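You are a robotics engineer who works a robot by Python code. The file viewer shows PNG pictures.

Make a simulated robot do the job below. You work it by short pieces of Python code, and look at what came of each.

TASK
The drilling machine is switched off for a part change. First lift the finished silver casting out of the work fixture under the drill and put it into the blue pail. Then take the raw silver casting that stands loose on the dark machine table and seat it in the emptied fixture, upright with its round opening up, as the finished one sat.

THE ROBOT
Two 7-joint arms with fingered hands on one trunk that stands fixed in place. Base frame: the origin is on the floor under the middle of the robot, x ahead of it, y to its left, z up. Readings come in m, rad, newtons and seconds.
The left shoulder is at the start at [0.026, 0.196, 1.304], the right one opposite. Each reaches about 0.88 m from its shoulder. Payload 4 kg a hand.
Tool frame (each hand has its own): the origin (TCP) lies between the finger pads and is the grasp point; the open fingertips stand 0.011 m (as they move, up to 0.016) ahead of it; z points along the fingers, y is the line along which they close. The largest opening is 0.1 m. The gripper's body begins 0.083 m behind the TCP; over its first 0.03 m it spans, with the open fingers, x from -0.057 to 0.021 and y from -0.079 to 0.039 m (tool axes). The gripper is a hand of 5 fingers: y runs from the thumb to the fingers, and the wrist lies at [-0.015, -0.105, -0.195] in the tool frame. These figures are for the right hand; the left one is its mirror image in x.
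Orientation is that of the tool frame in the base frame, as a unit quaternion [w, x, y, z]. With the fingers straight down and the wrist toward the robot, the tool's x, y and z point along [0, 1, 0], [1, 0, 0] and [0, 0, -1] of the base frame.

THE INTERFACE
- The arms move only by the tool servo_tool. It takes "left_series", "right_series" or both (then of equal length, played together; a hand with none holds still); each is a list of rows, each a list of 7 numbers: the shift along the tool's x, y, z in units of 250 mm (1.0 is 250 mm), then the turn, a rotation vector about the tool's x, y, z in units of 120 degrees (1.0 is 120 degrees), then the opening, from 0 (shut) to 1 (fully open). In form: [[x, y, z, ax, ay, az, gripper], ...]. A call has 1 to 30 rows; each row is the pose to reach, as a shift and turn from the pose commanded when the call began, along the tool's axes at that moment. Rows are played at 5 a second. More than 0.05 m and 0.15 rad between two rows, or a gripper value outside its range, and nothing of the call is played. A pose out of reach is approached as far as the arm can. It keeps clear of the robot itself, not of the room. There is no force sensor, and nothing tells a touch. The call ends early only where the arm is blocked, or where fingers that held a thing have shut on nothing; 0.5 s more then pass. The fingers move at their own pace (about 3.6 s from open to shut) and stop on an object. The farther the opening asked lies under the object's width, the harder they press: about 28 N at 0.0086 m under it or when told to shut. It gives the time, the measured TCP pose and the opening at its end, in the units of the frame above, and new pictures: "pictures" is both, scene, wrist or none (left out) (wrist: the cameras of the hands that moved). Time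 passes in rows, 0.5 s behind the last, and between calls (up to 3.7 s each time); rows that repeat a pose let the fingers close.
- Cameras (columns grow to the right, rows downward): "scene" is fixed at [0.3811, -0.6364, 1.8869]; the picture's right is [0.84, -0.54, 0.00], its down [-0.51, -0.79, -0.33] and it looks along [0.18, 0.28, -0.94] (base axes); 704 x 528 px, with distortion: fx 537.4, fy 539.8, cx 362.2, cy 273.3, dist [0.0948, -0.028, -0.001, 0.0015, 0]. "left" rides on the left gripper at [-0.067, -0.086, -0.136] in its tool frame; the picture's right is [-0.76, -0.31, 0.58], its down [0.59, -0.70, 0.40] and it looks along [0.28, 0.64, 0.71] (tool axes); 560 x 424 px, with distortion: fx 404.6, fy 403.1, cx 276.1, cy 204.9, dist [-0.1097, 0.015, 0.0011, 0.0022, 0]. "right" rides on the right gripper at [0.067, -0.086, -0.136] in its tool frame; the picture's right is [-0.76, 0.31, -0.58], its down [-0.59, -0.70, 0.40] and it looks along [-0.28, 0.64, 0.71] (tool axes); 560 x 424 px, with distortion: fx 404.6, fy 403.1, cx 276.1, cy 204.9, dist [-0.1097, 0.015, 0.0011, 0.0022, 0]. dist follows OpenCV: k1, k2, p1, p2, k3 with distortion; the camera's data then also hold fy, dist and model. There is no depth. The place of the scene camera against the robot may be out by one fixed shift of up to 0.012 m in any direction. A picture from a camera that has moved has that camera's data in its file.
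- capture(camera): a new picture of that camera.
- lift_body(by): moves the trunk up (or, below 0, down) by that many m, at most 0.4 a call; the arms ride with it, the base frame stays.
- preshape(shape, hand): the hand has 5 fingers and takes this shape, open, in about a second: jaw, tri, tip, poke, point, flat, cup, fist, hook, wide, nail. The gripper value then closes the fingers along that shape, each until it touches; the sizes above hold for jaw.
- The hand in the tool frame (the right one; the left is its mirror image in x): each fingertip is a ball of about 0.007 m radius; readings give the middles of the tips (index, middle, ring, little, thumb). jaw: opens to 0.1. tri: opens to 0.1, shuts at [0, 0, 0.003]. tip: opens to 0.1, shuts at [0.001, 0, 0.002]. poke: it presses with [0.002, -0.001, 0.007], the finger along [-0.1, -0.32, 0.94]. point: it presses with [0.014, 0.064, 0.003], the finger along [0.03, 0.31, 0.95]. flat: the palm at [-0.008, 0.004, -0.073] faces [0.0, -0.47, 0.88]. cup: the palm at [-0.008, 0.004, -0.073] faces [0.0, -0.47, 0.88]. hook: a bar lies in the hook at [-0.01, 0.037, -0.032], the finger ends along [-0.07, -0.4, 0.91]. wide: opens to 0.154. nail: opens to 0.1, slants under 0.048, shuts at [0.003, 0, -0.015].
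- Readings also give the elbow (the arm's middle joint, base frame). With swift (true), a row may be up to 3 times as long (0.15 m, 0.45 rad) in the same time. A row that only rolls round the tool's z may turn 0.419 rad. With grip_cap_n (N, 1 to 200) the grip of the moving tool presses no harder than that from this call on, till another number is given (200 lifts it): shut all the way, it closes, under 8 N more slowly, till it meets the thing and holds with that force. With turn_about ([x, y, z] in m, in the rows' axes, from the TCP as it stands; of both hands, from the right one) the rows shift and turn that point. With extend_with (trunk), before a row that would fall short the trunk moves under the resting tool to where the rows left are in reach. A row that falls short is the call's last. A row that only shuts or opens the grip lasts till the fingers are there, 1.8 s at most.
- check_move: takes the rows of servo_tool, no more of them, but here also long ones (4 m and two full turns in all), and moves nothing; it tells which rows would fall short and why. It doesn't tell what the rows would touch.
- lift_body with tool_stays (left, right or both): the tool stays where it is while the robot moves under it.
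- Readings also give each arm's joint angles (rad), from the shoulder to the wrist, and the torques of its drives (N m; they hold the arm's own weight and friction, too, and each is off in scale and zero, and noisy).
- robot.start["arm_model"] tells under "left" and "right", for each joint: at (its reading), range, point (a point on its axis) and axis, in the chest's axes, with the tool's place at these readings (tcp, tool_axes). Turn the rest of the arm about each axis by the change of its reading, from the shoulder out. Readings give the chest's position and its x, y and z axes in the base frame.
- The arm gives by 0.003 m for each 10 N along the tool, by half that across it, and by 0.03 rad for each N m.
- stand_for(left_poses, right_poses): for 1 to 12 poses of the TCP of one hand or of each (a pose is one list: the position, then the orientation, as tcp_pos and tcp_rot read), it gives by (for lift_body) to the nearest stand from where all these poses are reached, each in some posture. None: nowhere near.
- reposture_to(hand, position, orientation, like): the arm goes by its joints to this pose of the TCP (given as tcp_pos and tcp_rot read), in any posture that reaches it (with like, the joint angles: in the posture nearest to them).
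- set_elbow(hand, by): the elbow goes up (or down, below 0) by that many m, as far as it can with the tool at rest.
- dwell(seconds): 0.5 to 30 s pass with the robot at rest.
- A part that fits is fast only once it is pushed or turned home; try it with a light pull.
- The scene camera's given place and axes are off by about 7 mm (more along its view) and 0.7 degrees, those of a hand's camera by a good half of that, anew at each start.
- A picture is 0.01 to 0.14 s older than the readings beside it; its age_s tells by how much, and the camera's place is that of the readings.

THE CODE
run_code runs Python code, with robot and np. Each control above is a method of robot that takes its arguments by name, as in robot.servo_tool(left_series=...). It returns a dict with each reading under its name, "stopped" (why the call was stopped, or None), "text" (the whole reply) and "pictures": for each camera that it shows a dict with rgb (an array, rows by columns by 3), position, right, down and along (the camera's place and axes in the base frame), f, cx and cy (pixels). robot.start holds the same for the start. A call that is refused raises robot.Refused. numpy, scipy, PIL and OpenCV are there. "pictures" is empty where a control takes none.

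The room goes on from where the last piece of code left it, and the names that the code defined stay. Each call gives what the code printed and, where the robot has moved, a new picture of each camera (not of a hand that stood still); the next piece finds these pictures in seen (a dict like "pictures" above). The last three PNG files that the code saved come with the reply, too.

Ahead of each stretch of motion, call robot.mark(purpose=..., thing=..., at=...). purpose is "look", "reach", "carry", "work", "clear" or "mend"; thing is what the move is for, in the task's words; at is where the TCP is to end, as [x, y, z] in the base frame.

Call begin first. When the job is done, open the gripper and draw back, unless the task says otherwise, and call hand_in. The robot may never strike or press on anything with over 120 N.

Request:
begin()

```text
The code runs in /workdir/runs/start0.
t: 0.0
left_tcp_pos: [0.4815, -0.0219, 1.2094]
left_tcp_rot: [0.0, 0.706, 0.708, 0.0]
left_width: 0.0997
left_shape: jaw
left_fingertips: [[-0.0053, 0.0556, 0.0], [0.0107, 0.0574, 0.004], [0.0273, 0.058, -0.0003], [0.0428, 0.0529, -0.0211], [-0.0002, -0.0576, 0.0026]]
left_joint angles: [1.559, 0.372, -1.229, 1.967, 0.998, -1.843, 1.405]
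left_joint torques: [18.47, 2.19, 6.16, -0.47, -0.59, -0.26, 0.12]
left_elbow: [0.3572, 0.2934, 1.3041]
right_tcp_pos: [0.386, -0.4359, 1.2874]
right_tcp_rot: [0.0, 0.706, 0.708, -0.001]
right_width: 0.0998
right_shape: jaw
right_fingertips: [[0.0056, 0.0552, 0.0003], [-0.0108, 0.0572, 0.0045], [-0.0275, 0.0575, 0.0007], [-0.0427, 0.0537, -0.0208], [-0.0007, -0.0586, 0.0027]]
right_joint angles: [0.78, 1.854, -0.36, 2.026, 1.73, -1.237, 0.361]
right_joint torques: [5.02, 10.11, 7.3, -1.58, -0.32, 0.76, 0.06]
right_elbow: [-0.012, -0.5298, 1.385]
trunk travel left (down, up): [-0.501, 0.246]
chest position: [0.0061, -0.0011, 1.3035]
chest axes: [[0.9998, -0.0001, -0.0209], [0.0001, 1.0, 0.0001], [0.0209, -0.0001, 0.9998]]
at 0 s; pictures: scene, right, left
```

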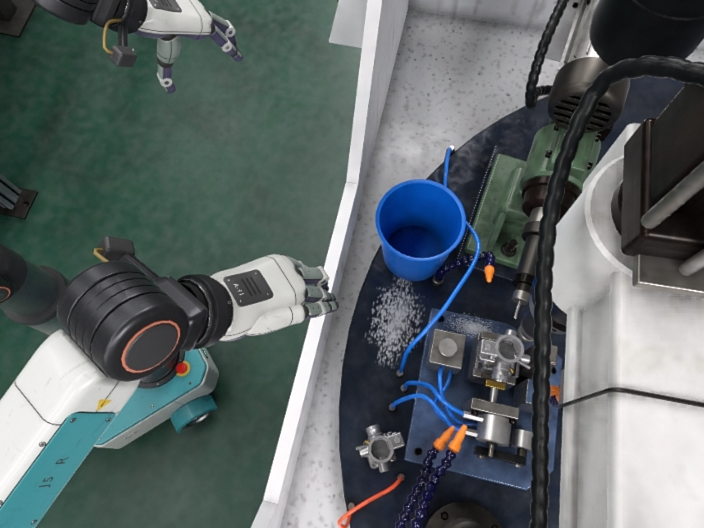

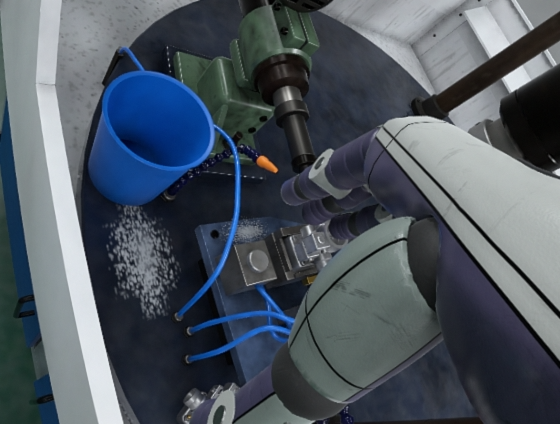

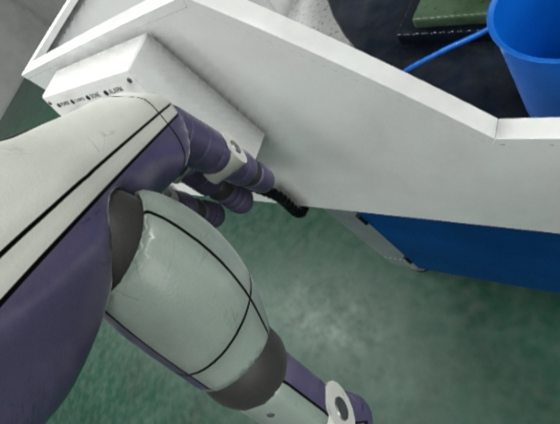

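```python
import cv2, json
from PIL import Image
S=robot.start
print(S.keys())
for k,v in S['pictures'].items():
    print(k,{a:(b if a!='rgb' else b.shape) for a,b in v.items()})
print(S['arm_model'])
def crop(img,box,scale,name):
    x0,y0,x1,y1=box
    c=cv2.resize(img[y0:y1,x0:x1],None,fx=scale,fy=scale,interpolation=cv2.INTER_CUBIC)
    Image.fromarray(c).save(name)
P0=S['pictures']
crop(P0['scene']['rgb'],(420,280,580,480),6,'a.png')
crop(P0['scene']['rgb'],(330,400,430,500),9,'b.png')
crop(P0['right']['rgb'],(160,140,400,424),4,'c.png')
```

```text
dict_keys(['stopped', 'text', 't', 'left_tcp_pos', 'left_tcp_rot', 'left_width', 'left_shape', 'left_fingertips', 'left_joint angles', 'left_joint torques', 'left_elbow', 'right_tcp_pos', 'right_tcp_rot', 'right_width', 'right_shape', 'right_fingertips', 'right_joint angles', 'right_joint torques', 'right_elbow', 'trunk travel left (down, up)', 'chest position', 'chest axes', 'pictures', 'arm_model'])
scene {'position': array([ 0.3811, -0.6364,  1.8869]), 'right': array([ 0.8399, -0.5427,  0.    ]), 'down': array([-0.5117, -0.7919, -0.3331]), 'along': array([ 0.1808,  0.2797, -0.9429]), 'f': 537.4, 'cx': 362.2, 'cy': 273.3, 'fy': 539.8, 'dist': array([ 0.0948, -0.028 , -0.001 ,  0.0015,  0.    ]), 'model': 'radial', 'age_s': 0.021, 'rgb': (528, 704, 3)}
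right {'position': array([ 0.2993, -0.3684,  1.423 ]), 'right': array([ 0.3072, -0.7565,  0.5774]), 'down': array([-0.7032, -0.5893, -0.3978]), 'along': array([ 0.6411, -0.2837, -0.713 ]), 'f': 404.6, 'cx': 276.1, 'cy': 204.9, 'fy': 403.1, 'dist': array([-0.1097,  0.015 ,  0.0011,  0.0022,  0.    ]), 'model': 'radial', 'age_s': 0.032, 'rgb': (424, 560, 3)}
left {'position': array([ 0.3955, -0.0883,  1.3453]), 'right': array([-0.3067, -0.7567, -0.5773]), 'down': array([-0.704 ,  0.5885, -0.3974]), 'along': array([ 0.6405,  0.2845, -0.7133]), 'f': 404.6, 'cx': 276.1, 'cy': 204.9, 'fy': 403.1, 'dist': array([-0.1097,  0.015 ,  0.0011,  0.0022,  0.    ]), 'model': 'radial', 'age_s': 0.052, 'rgb': (424, 560, 3)}
{'left': {'at': [1.55893, 0.37176, -1.22941, 1.96629, 0.99885, -1.8422, 1.40447], 'range': [[-1.15192, 2.96706], [-0.40143, 2.56563], [-2.56563, 2.56563], [0.03491, 2.51327], [-2.86234, 2.86234], [-2.00713, 2.00713], [-3.00197, 3.00197]], 'point': [[0.0195, 0.1254, 0.0003], [0.0195, 0.1964, 0.0003], [0.1155, 0.2338, -0.0009], [0.3498, 0.2943, 0.0066], [0.376, 0.1979, 0.0416], [0.3675, -0.0067, 0.1082], [0.4015, -0.0067, 0.065]], 'axis': [[0.0, -1.0, 0.0001], [0.0115, 0.0001, 0.9999], [-0.9316, -0.3633, 0.0108], [0.1107, -0.312, -0.9436], [0.0394, 0.9501, -0.3095], [-0.7751, -0.1664, -0.6095], [-0.6181, -0.0005, 0.7861]], 'slides': [False, False, False, False, False, False, False], 'tcp': [0.4767, -0.0217, -0.0845], 'tool_axes': [[-0.001, 1.0, -0.0002], [0.9998, 0.001, 0.0205], [0.0205, -0.0002, -0.9998]]}, 'right': {'at': [0.78051, 1.85406, -0.35884, 2.02633, 1.72962, -1.23744, 0.36093], 'range': [[-1.15192, 2.96706], [-0.40143, 2.56563], [-2.56563, 2.56563], [0.03491, 2.51327], [-2.86234, 2.86234], [-2.00713, 2.00713], [-3.00197, 3.00197]], 'point': [[0.0195, -0.125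, 0.0003], [0.0195, -0.196, 0.0003], [-0.0007, -0.2949, 0.0208], [-0.0206, -0.5285, 0.0813], [0.0771, -0.5222, 0.1216], [0.2703, -0.4501, 0.184], [0.3043, -0.4501, 0.1407]], 'axis': [[0.0, -1.0, 0.0001], [-0.7103, -0.0001, -0.7039], [-0.1968, -0.9601, 0.1987], [-0.3833, 0.2619, 0.8857], [0.897, 0.3343, 0.2893], [0.2782, -0.9354, 0.2183], [0.6182, 0.0004, -0.786]], 'slides': [False, False, False, False, False, False, False], 'tcp': [0.3795, -0.4351, -0.0088], 'tool_axes': [[-0.0006, 1.0, 0.0], [0.9998, 0.0006, 0.0207], [0.0207, 0.0, -0.9998]]}}
at 0 s; pictures: a.png, b.png, c.png
```

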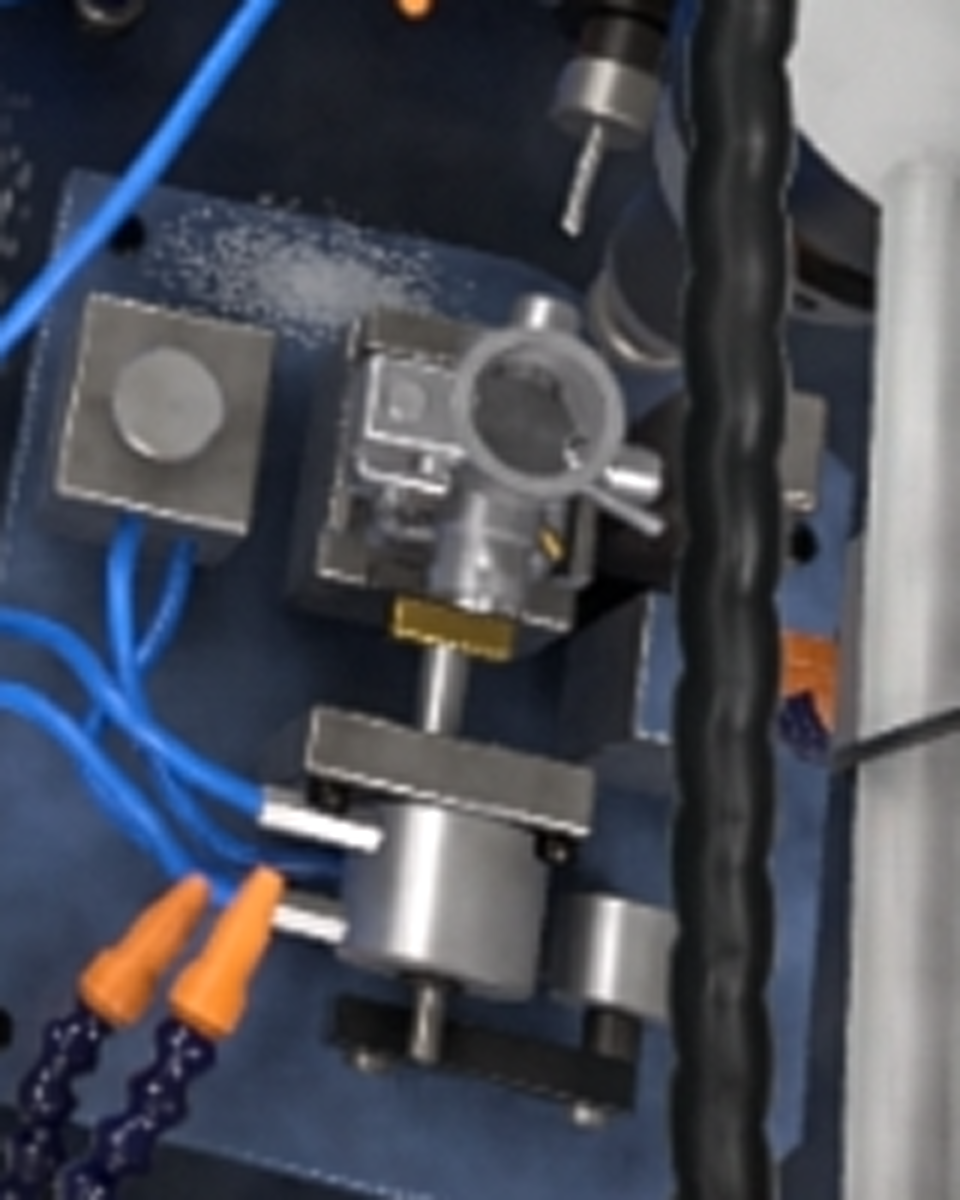

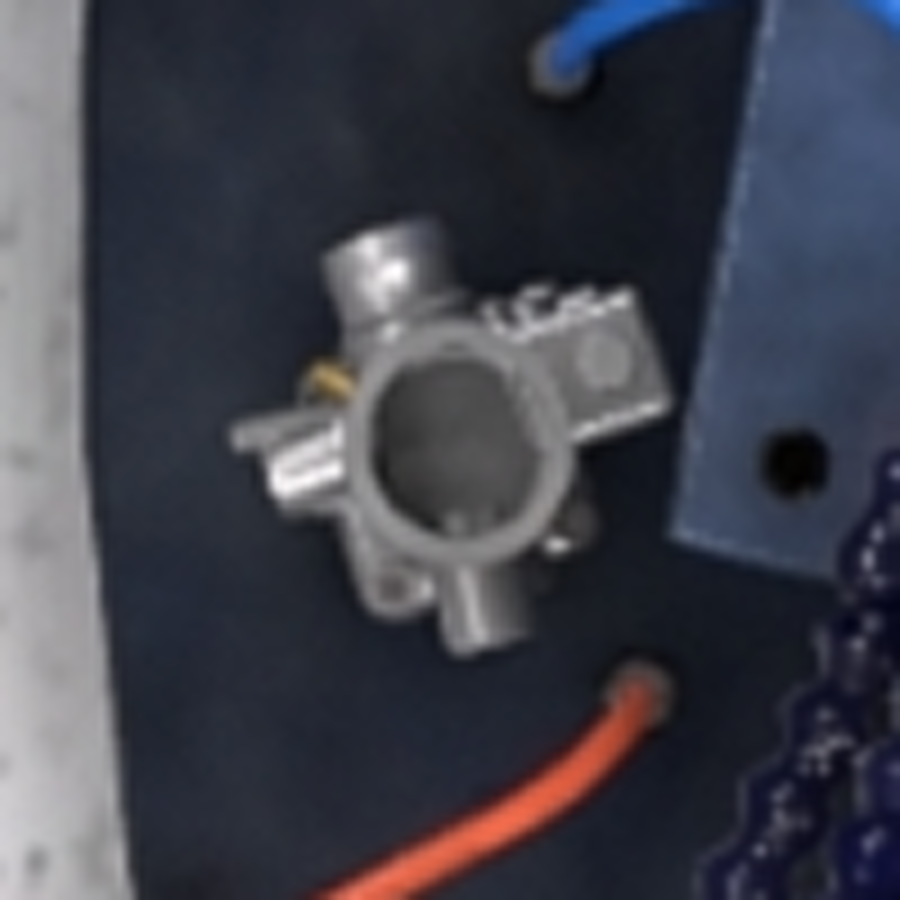

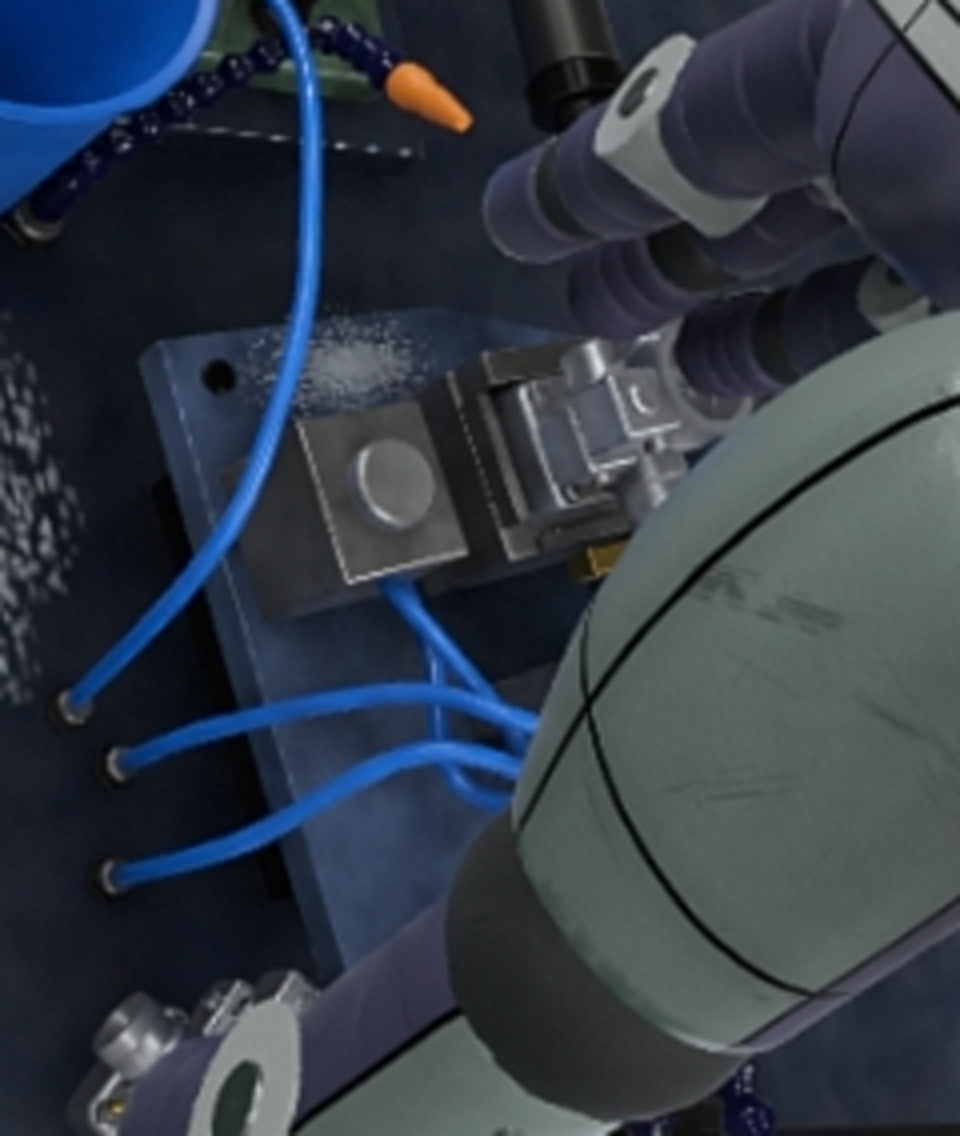

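```python
from scipy.spatial.transform import Rotation as Rot
np.set_printoptions(precision=4,suppress=True,linewidth=160)
def KD(c): return np.array([[c['f'],0,c['cx']],[0,c['fy'],c['cy']],[0,0,1.]]),np.array(c['dist'],float)
def Rc(c):
    M=np.array([c['right'],c['down'],c['along']],float).T
    u,s,v=np.linalg.svd(M); return u@v
def ray(c,uv):
    K,D=KD(c)
    n=cv2.undistortPointsIter(np.array(uv,float).reshape(1,1,2),K,D,None,None,(cv2.TERM_CRITERIA_COUNT|cv2.TERM_CRITERIA_EPS,50,1e-9)).ravel()
    d=Rc(c)@np.array([n[0],n[1],1.]); return np.array(c['position'],float),d/np.linalg.norm(d)
def proj(c,p):
    K,D=KD(c); p=np.atleast_2d(np.array(p,float))
    q=(p-np.array(c['position']))@Rc(c)
    return cv2.projectPoints(q,np.zeros(3),np.zeros(3),K,D)[0].reshape(-1,2)
def onz(c,uv,z):
    o,d=ray(c,uv); return o+d*(z-o[2])/d[2]
def tri(*obs):
    A=np.zeros((3,3));b=np.zeros(3);L=[]
    for c,uv in obs:
        o,d=ray(c,uv);M=np.eye(3)-np.outer(d,d);A+=M;b+=M@o;L.append((o,M))
    p=np.linalg.solve(A,b); return p,[round(float(np.linalg.norm(M@(p-o))),4) for o,M in L]
def cp(box,s,xy): # crop pixel -> image pixel
    return (box[0]+(xy[0]+.5)/s-.5, box[1]+(xy[1]+.5)/s-.5)
sc,rc,lc=P0['scene'],P0['right'],P0['left']
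A=lambda x,y:cp((420,280),6,(x,y)); B=lambda x,y:cp((330,400),9,(x,y)); C=lambda x,y:cp((160,140),4,(x,y))
pairs={'hole':(A(124,232),C(219,376)),'blk top disc':(A(167,403),C(395,482)),'blk c1':(A(90,296),C(299,421)),'blk c2':(A(57,490),C(349,582)),'blk c3':(A(247,532),C(466,553)),'blk c4':(A(274,333),C(416,402)),
'fix c':(A(320,572),C(508,560)),'fix c2':(A(368,311),C(484,354)),'plate corner':(A(74,171),C(159,343)),
'hose1':((400.5,372.5),C(72,709)),'hose2':((403,387),C(115,765)),'hose3':((392,407),C(108,879)),'nozzle tip':((489,281.5),C(468,123)),'lug disc':(A(405,398),C(645,402))}
for k,(a,b) in pairs.items(): print(k,*tri((sc,a),(rc,b)))
crop(sc['rgb'],(330,0,704,300),4,'a.png')
crop(sc['rgb'],(330,250,704,528),4,'b.png')
crop(rc['rgb'],(0,0,560,424),2.6,'c.png')
```

```text
hole [ 0.6442 -0.4999  0.899 ] [0.0018, 0.0018]
blk top disc [ 0.6061 -0.5573  0.9681] [0.0024, 0.0024]
blk c1 [ 0.6087 -0.5183  0.9592] [0.0015, 0.0015]
blk c2 [ 0.5669 -0.5597  0.9597] [0.0023, 0.0023]
blk c3 [ 0.6057 -0.5986  0.958 ] [0.0025, 0.0025]
blk c4 [ 0.647  -0.5564  0.9587] [0.0021, 0.0021]
fix c [ 0.6175 -0.6187  0.9528] [0.0027, 0.0027]
fix c2 [ 0.6685 -0.5667  0.9783] [0.001, 0.001]
plate corner [ 0.6445 -0.4741  0.8926] [0.0016, 0.0016]
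hose1 [ 0.5364 -0.5345  0.8049] [0.0033, 0.0033]
hose2 [ 0.5245 -0.5604  0.808 ] [0.0028, 0.0028]
hose3 [ 0.4853 -0.5798  0.8039] [0.0028, 0.0028]
nozzle tip [ 0.7201 -0.5081  1.0171] [0.0008, 0.0008]
lug disc [ 0.6389 -0.5969  1.0477] [0.003, 0.003]
at 0 s; pictures: a.png, b.png, c.png
```

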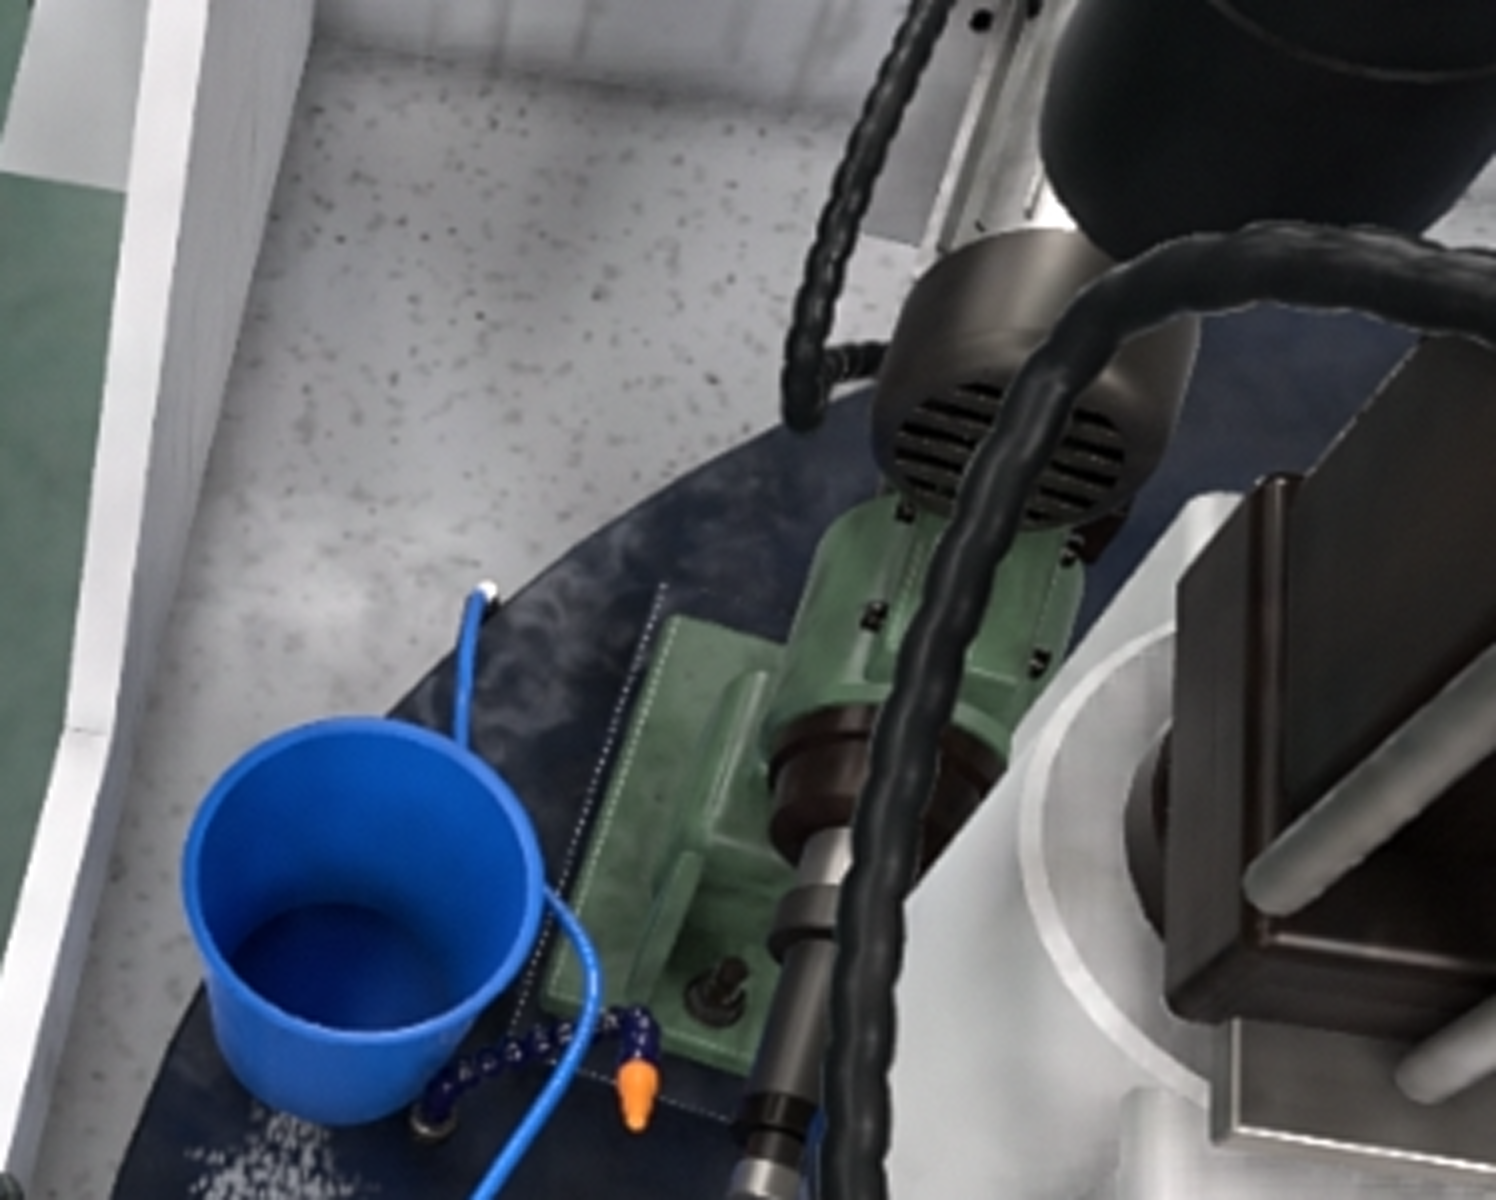

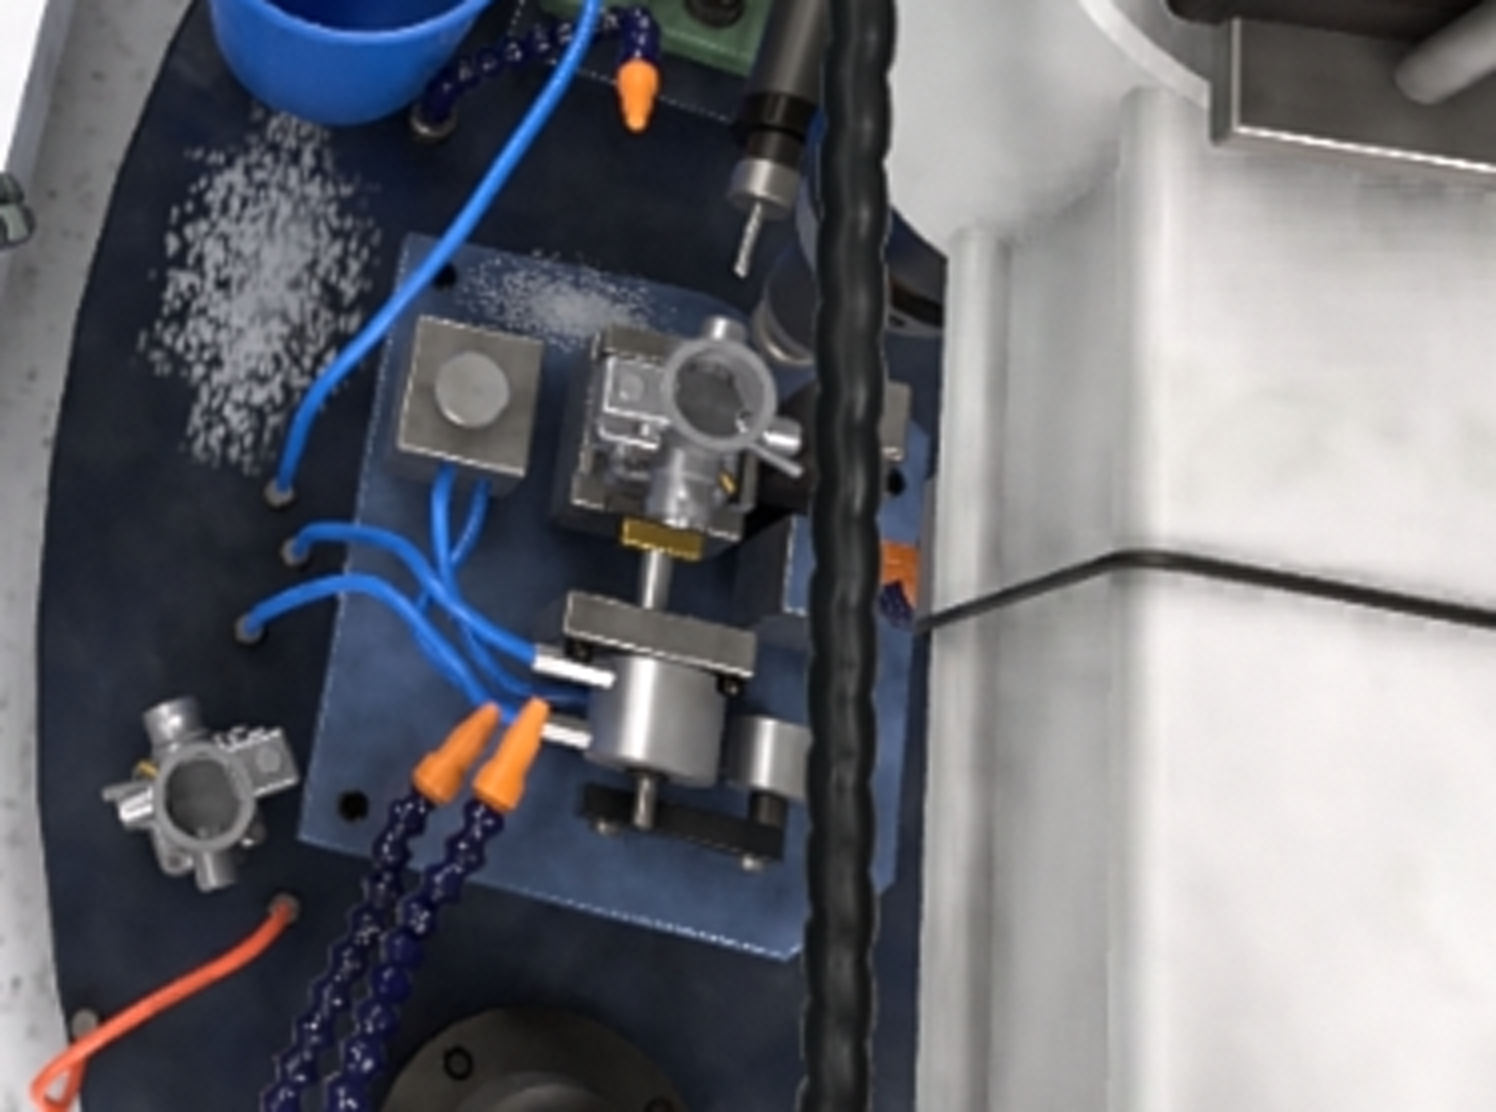

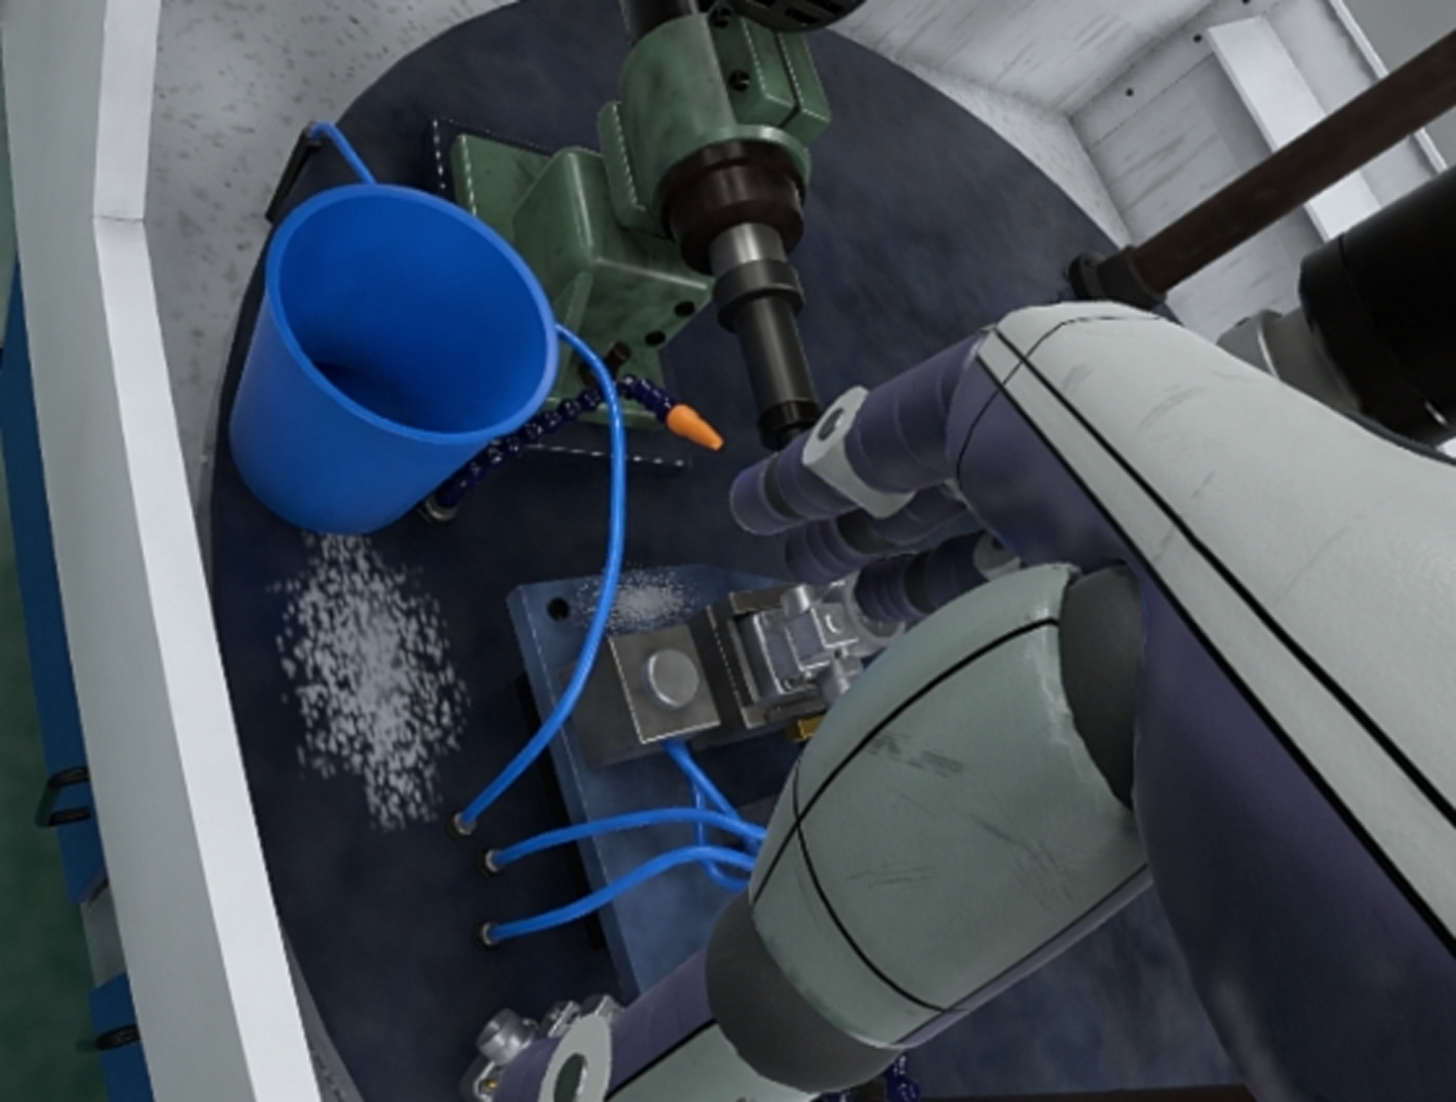

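```python
A2=lambda x,y:cp((330,0),4,(x,y)); B2=lambda x,y:cp((330,250),4,(x,y)); C2=lambda x,y:cp((0,0),2.6,(x,y))
print('wall kink outer',*tri((sc,A2(68,730)),(rc,C2(95,216)),(lc,(495,138))))
print('wall kink inner',*tri((sc,A2(112,733)),(rc,C2(144,219)),(lc,(498,118))))
print('hose end',*tri((sc,A2(487,592)),(rc,C2(314,130))))
print('loc base',*tri((sc,A2(432,1122)),(rc,C2(438,507))))
print('green base corner',*tri((sc,A2(678,617)),(rc,C2(460,137))))
print('spindle?',*tri((sc,(527,330)),(rc,(480,135))))
from scipy.optimize import least_squares
def fitcircle(obs,p0):
    def f(p):
        r=[]
        for c,pts in obs:
            for uv in pts:
                q=onz(c,uv,p[2]); r.append(np.hypot(*(q[:2]-p[:2]))-p[3])
        return r
    s=least_squares(f,p0); return s.x,np.abs(s.fun).max()
print('pail',fitcircle([(sc,[A2(184,875),A2(360,716),A2(543,880),A2(370,1042),A2(235,765),A2(490,765)]),(rc,[C2(266,270),C2(370,183),C2(558,345),C2(440,446),C2(500,236)])],[.62,-.36,1,.08]))
for z in (1.05,1.06,1.07,1.08): print(z,onz(sc,A(538,409),z), np.linalg.norm(onz(sc,A(453,409),z)-onz(sc,A(624,409),z)))
for z in (.88,.9,.92): print(z,onz(sc,B(461,443),z), np.linalg.norm(onz(sc,B(345,443),z)-onz(sc,B(578,443),z)))
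im=cv2.resize(rc['rgb'],None,fx=2.6,fy=2.6,interpolation=cv2.INTER_CUBIC)
for uv,col in [((527,330),(255,0,0)),((543,300),(255,255,0)),((541,450),(0,255,0)),((567,308),(0,255,255)),((560,406),(255,0,255))]:
    for z in np.arange(.9,1.65,.05):
        p=onz(sc,uv,z); q=proj(rc,p)[0]*2.6
        if 0<q[0]<1456 and 0<q[1]<1100:
            cv2.circle(im,tuple(int(a) for a in q),4,col,-1); cv2.putText(im,'%.2f'%z,(int(q[0])-15,int(q[1])-8),0,.45,col,1)
Image.fromarray(im).save('a.png')
g=(255*(sc['rgb']/255.)**.55).astype(np.uint8)
crop(g,(480,250,600,430),7,'b.png')
g=(255*(rc['rgb']/255.)**.55).astype(np.uint8)
crop(g,(400,20,560,220),6,'c.png')
```

```text
wall kink outer [ 0.6342 -0.1836  0.9543] [0.0027, 0.0038, 0.0016]
wall kink inner [ 0.6499 -0.1996  0.9572] [0.0026, 0.0032, 0.0018]
hose end [ 0.9267 -0.1696  0.8064] [0.001, 0.001]
loc base [ 0.7146 -0.4151  0.8046] [0.0001, 0.0001]
green base corner [ 0.9848 -0.2573  0.8454] [0.0005, 0.0005]
spindle? [ 0.63   -0.5983  1.2902] [0.0231, 0.0231]
pail (array([ 0.708 , -0.3322,  0.9662,  0.085 ]), np.float64(0.0031392147302629902))
1.05 [ 0.6677 -0.6158  1.05  ] 0.04388291575287849
1.06 [ 0.6642 -0.6161  1.06  ] 0.043358564985129855
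1.07 [ 0.6608 -0.6163  1.07  ] 0.04283421421738137
1.08 [ 0.6574 -0.6165  1.08  ] 0.042309863449632674
0.88 [ 0.4238 -0.6306  0.88  ] 0.045751124252248115
0.9 [ 0.4229 -0.6307  0.9   ] 0.044842372156662695
0.92 [ 0.4221 -0.6308  0.92  ] 0.04393362006107733
at 0 s; pictures: a.png, b.png, c.png
```

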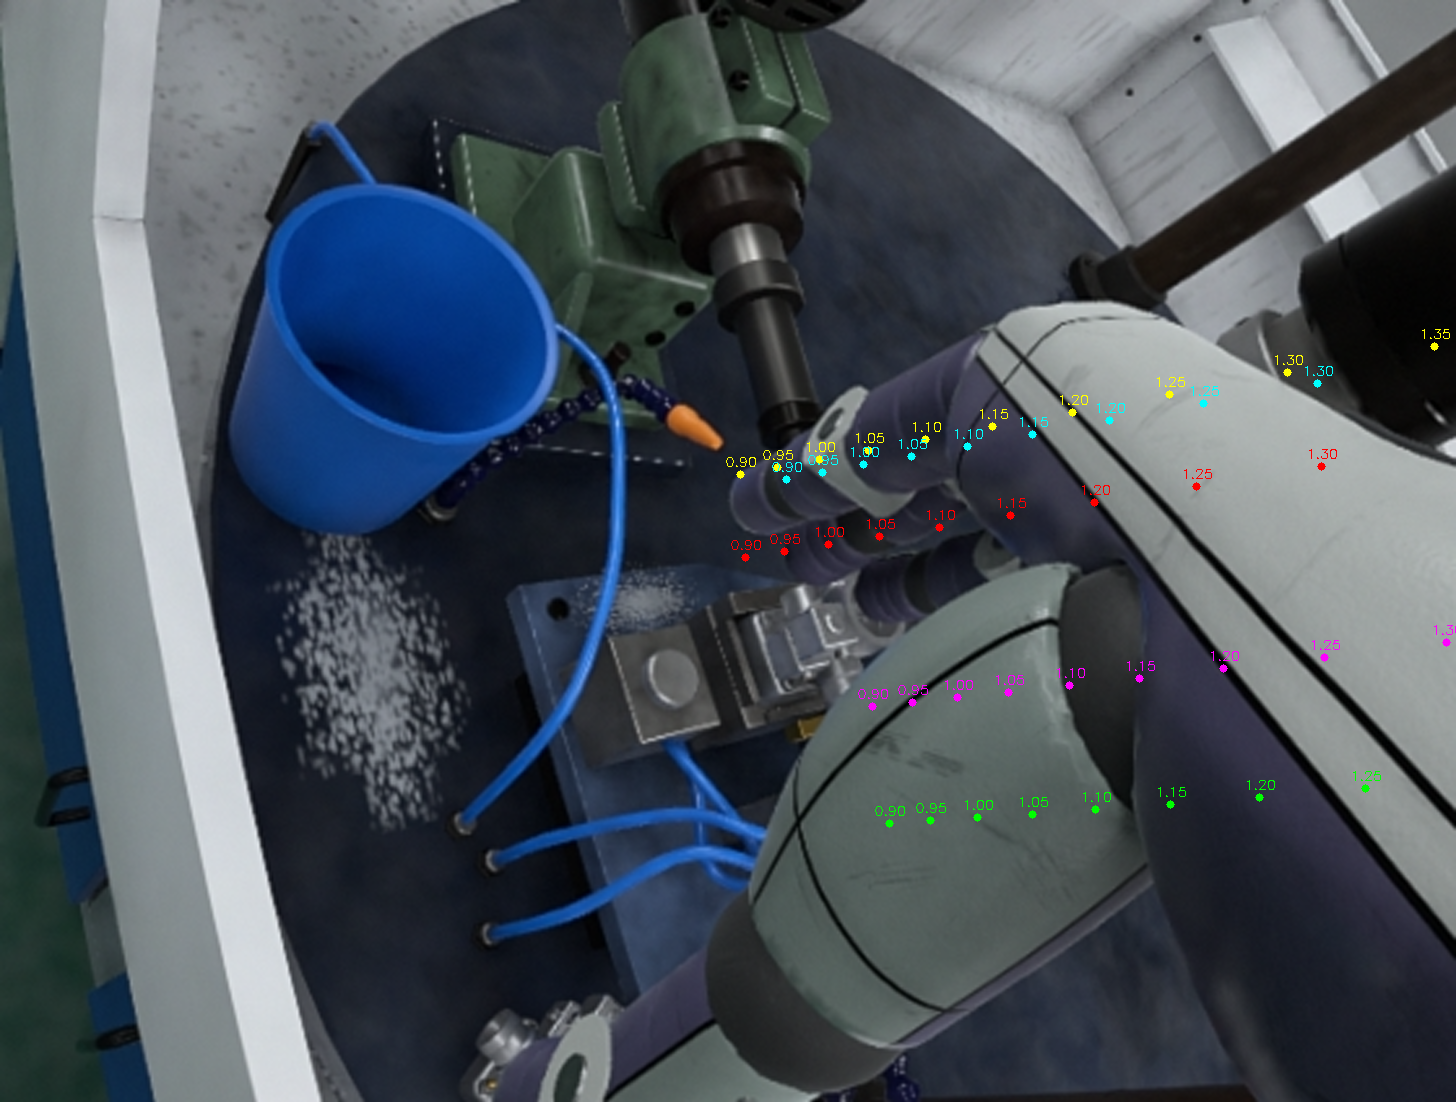

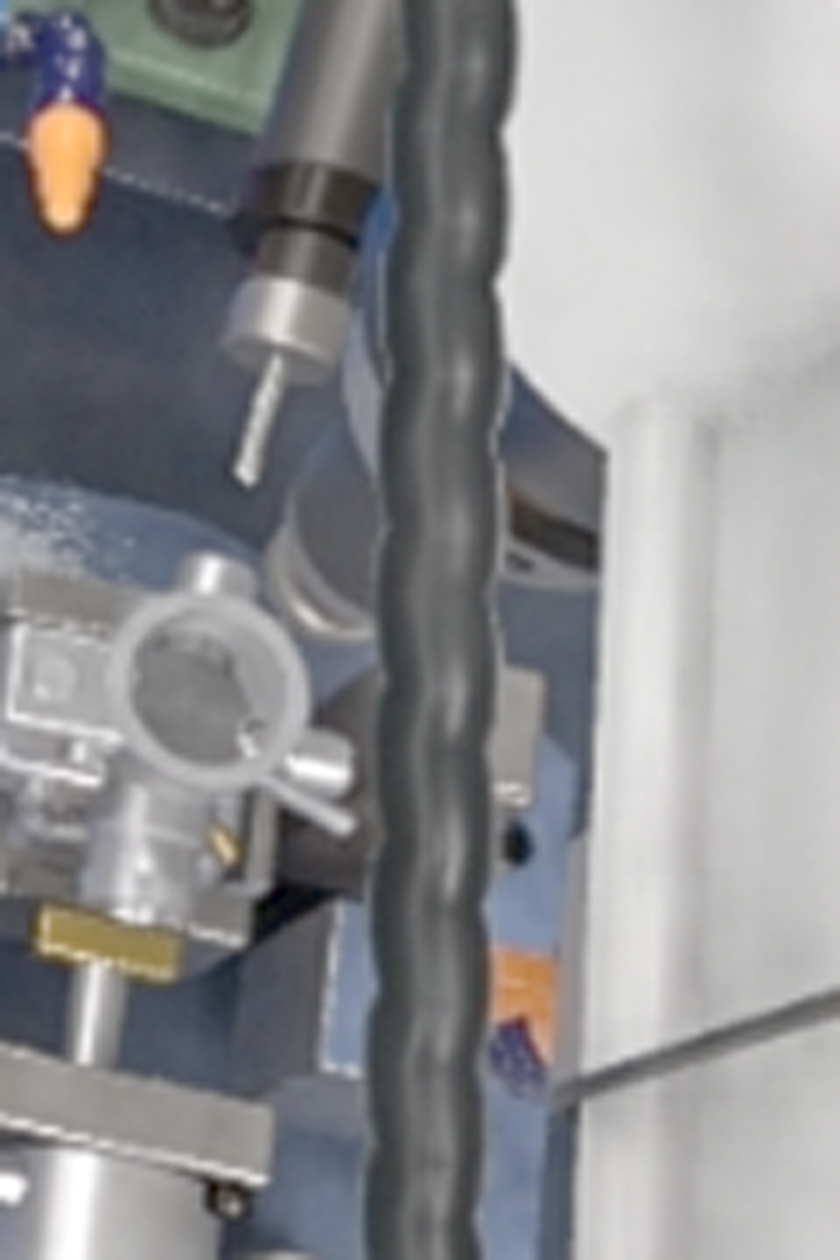

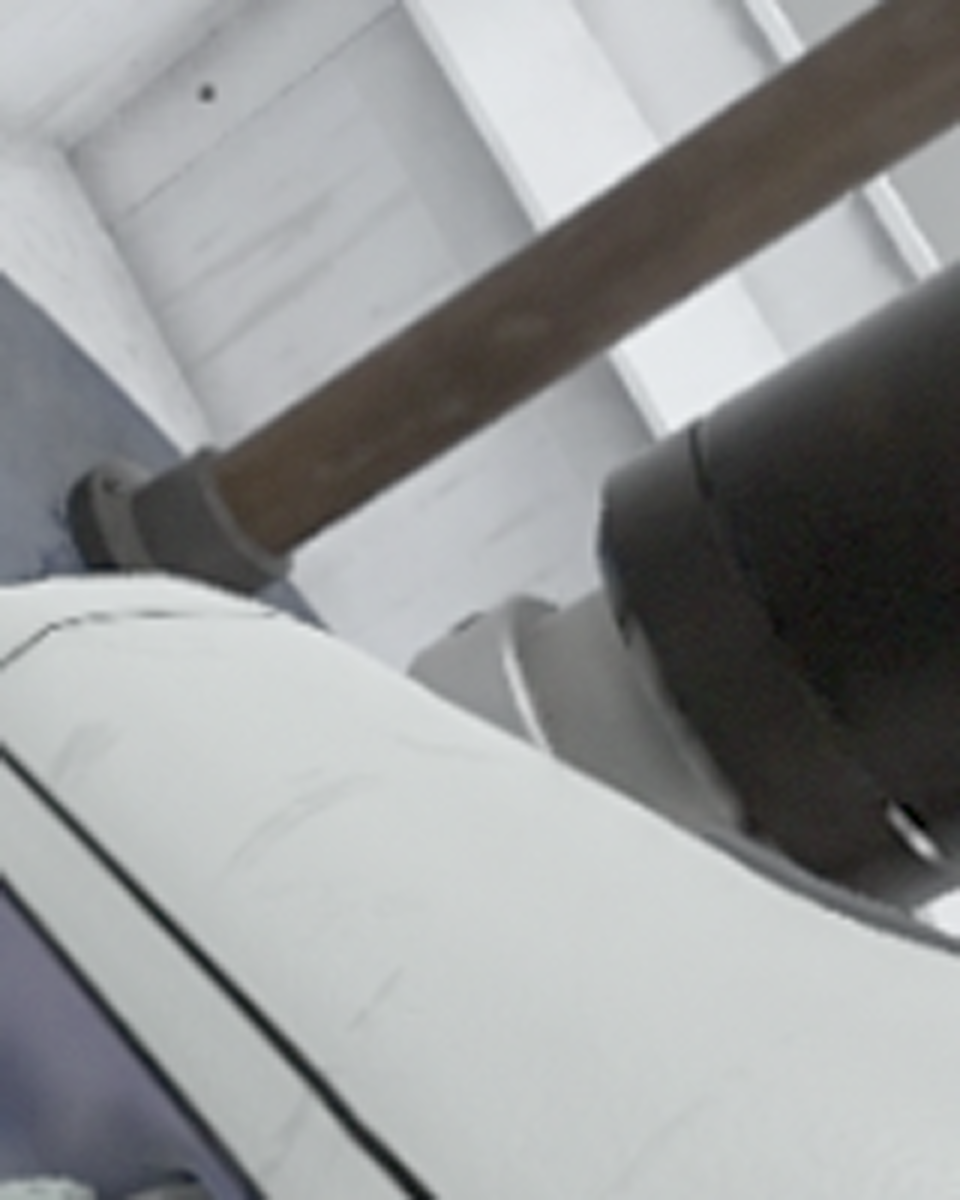

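```python
def circ(c,r,n=48):
    a=np.linspace(0,2*np.pi,n); return np.c_[c[0]+r*np.cos(a),c[1]+r*np.sin(a),np.full(n,c[2])]
def overlay(cam,box,s,lines,name,gamma=1.,labels=()):
    x0,y0,x1,y1=box
    g=(255*(cam['rgb']/255.)**gamma).astype(np.uint8)
    im=cv2.resize(g[y0:y1,x0:x1],None,fx=s,fy=s,interpolation=cv2.INTER_CUBIC)
    for L,col in lines:
        q=(proj(cam,L)-[x0,y0]+.5)*s-.5
        if len(q)==1: cv2.circle(im,tuple(int(round(a)) for a in q[0]),3,col,-1)
        else: cv2.polylines(im,[np.round(np.clip(q,-1e4,1e4)*16).astype(np.int32)],False,col,1,cv2.LINE_AA,4)
    for p,t in labels:
        q=(proj(cam,p)[0]-[x0,y0]+.5)*s-.5
        cv2.circle(im,tuple(int(round(a)) for a in q),3,(255,255,0),-1);cv2.putText(im,t,(int(q[0])+4,int(q[1])-4),0,.5,(255,255,0),1)
    Image.fromarray(im).save(name)
ax=(0.664,-0.616)
lab=[([*ax,z],'%.2f'%z) for z in np.arange(.95,1.5,.05)]
L=[(circ([*ax,1.06],.0217),(255,0,0)),(circ([*ax,1.17],.018),(255,0,0)),(circ([*ax,1.30],.04),(255,0,0))]
overlay(sc,(460,150,704,420),5,L,'a.png',.7,lab)
overlay(rc,(250,40,560,300),4,L,'b.png',.7,lab)
for z in (1.1,1.15,1.2,1.25): print(onz(sc,(531,329),z))
```

```text
[ 0.6948 -0.6121  1.1   ]
[ 0.6748 -0.6136  1.15  ]
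[ 0.6549 -0.6152  1.2   ]
[ 0.635  -0.6167  1.25  ]
at 0 s; pictures: a.png, b.png
```

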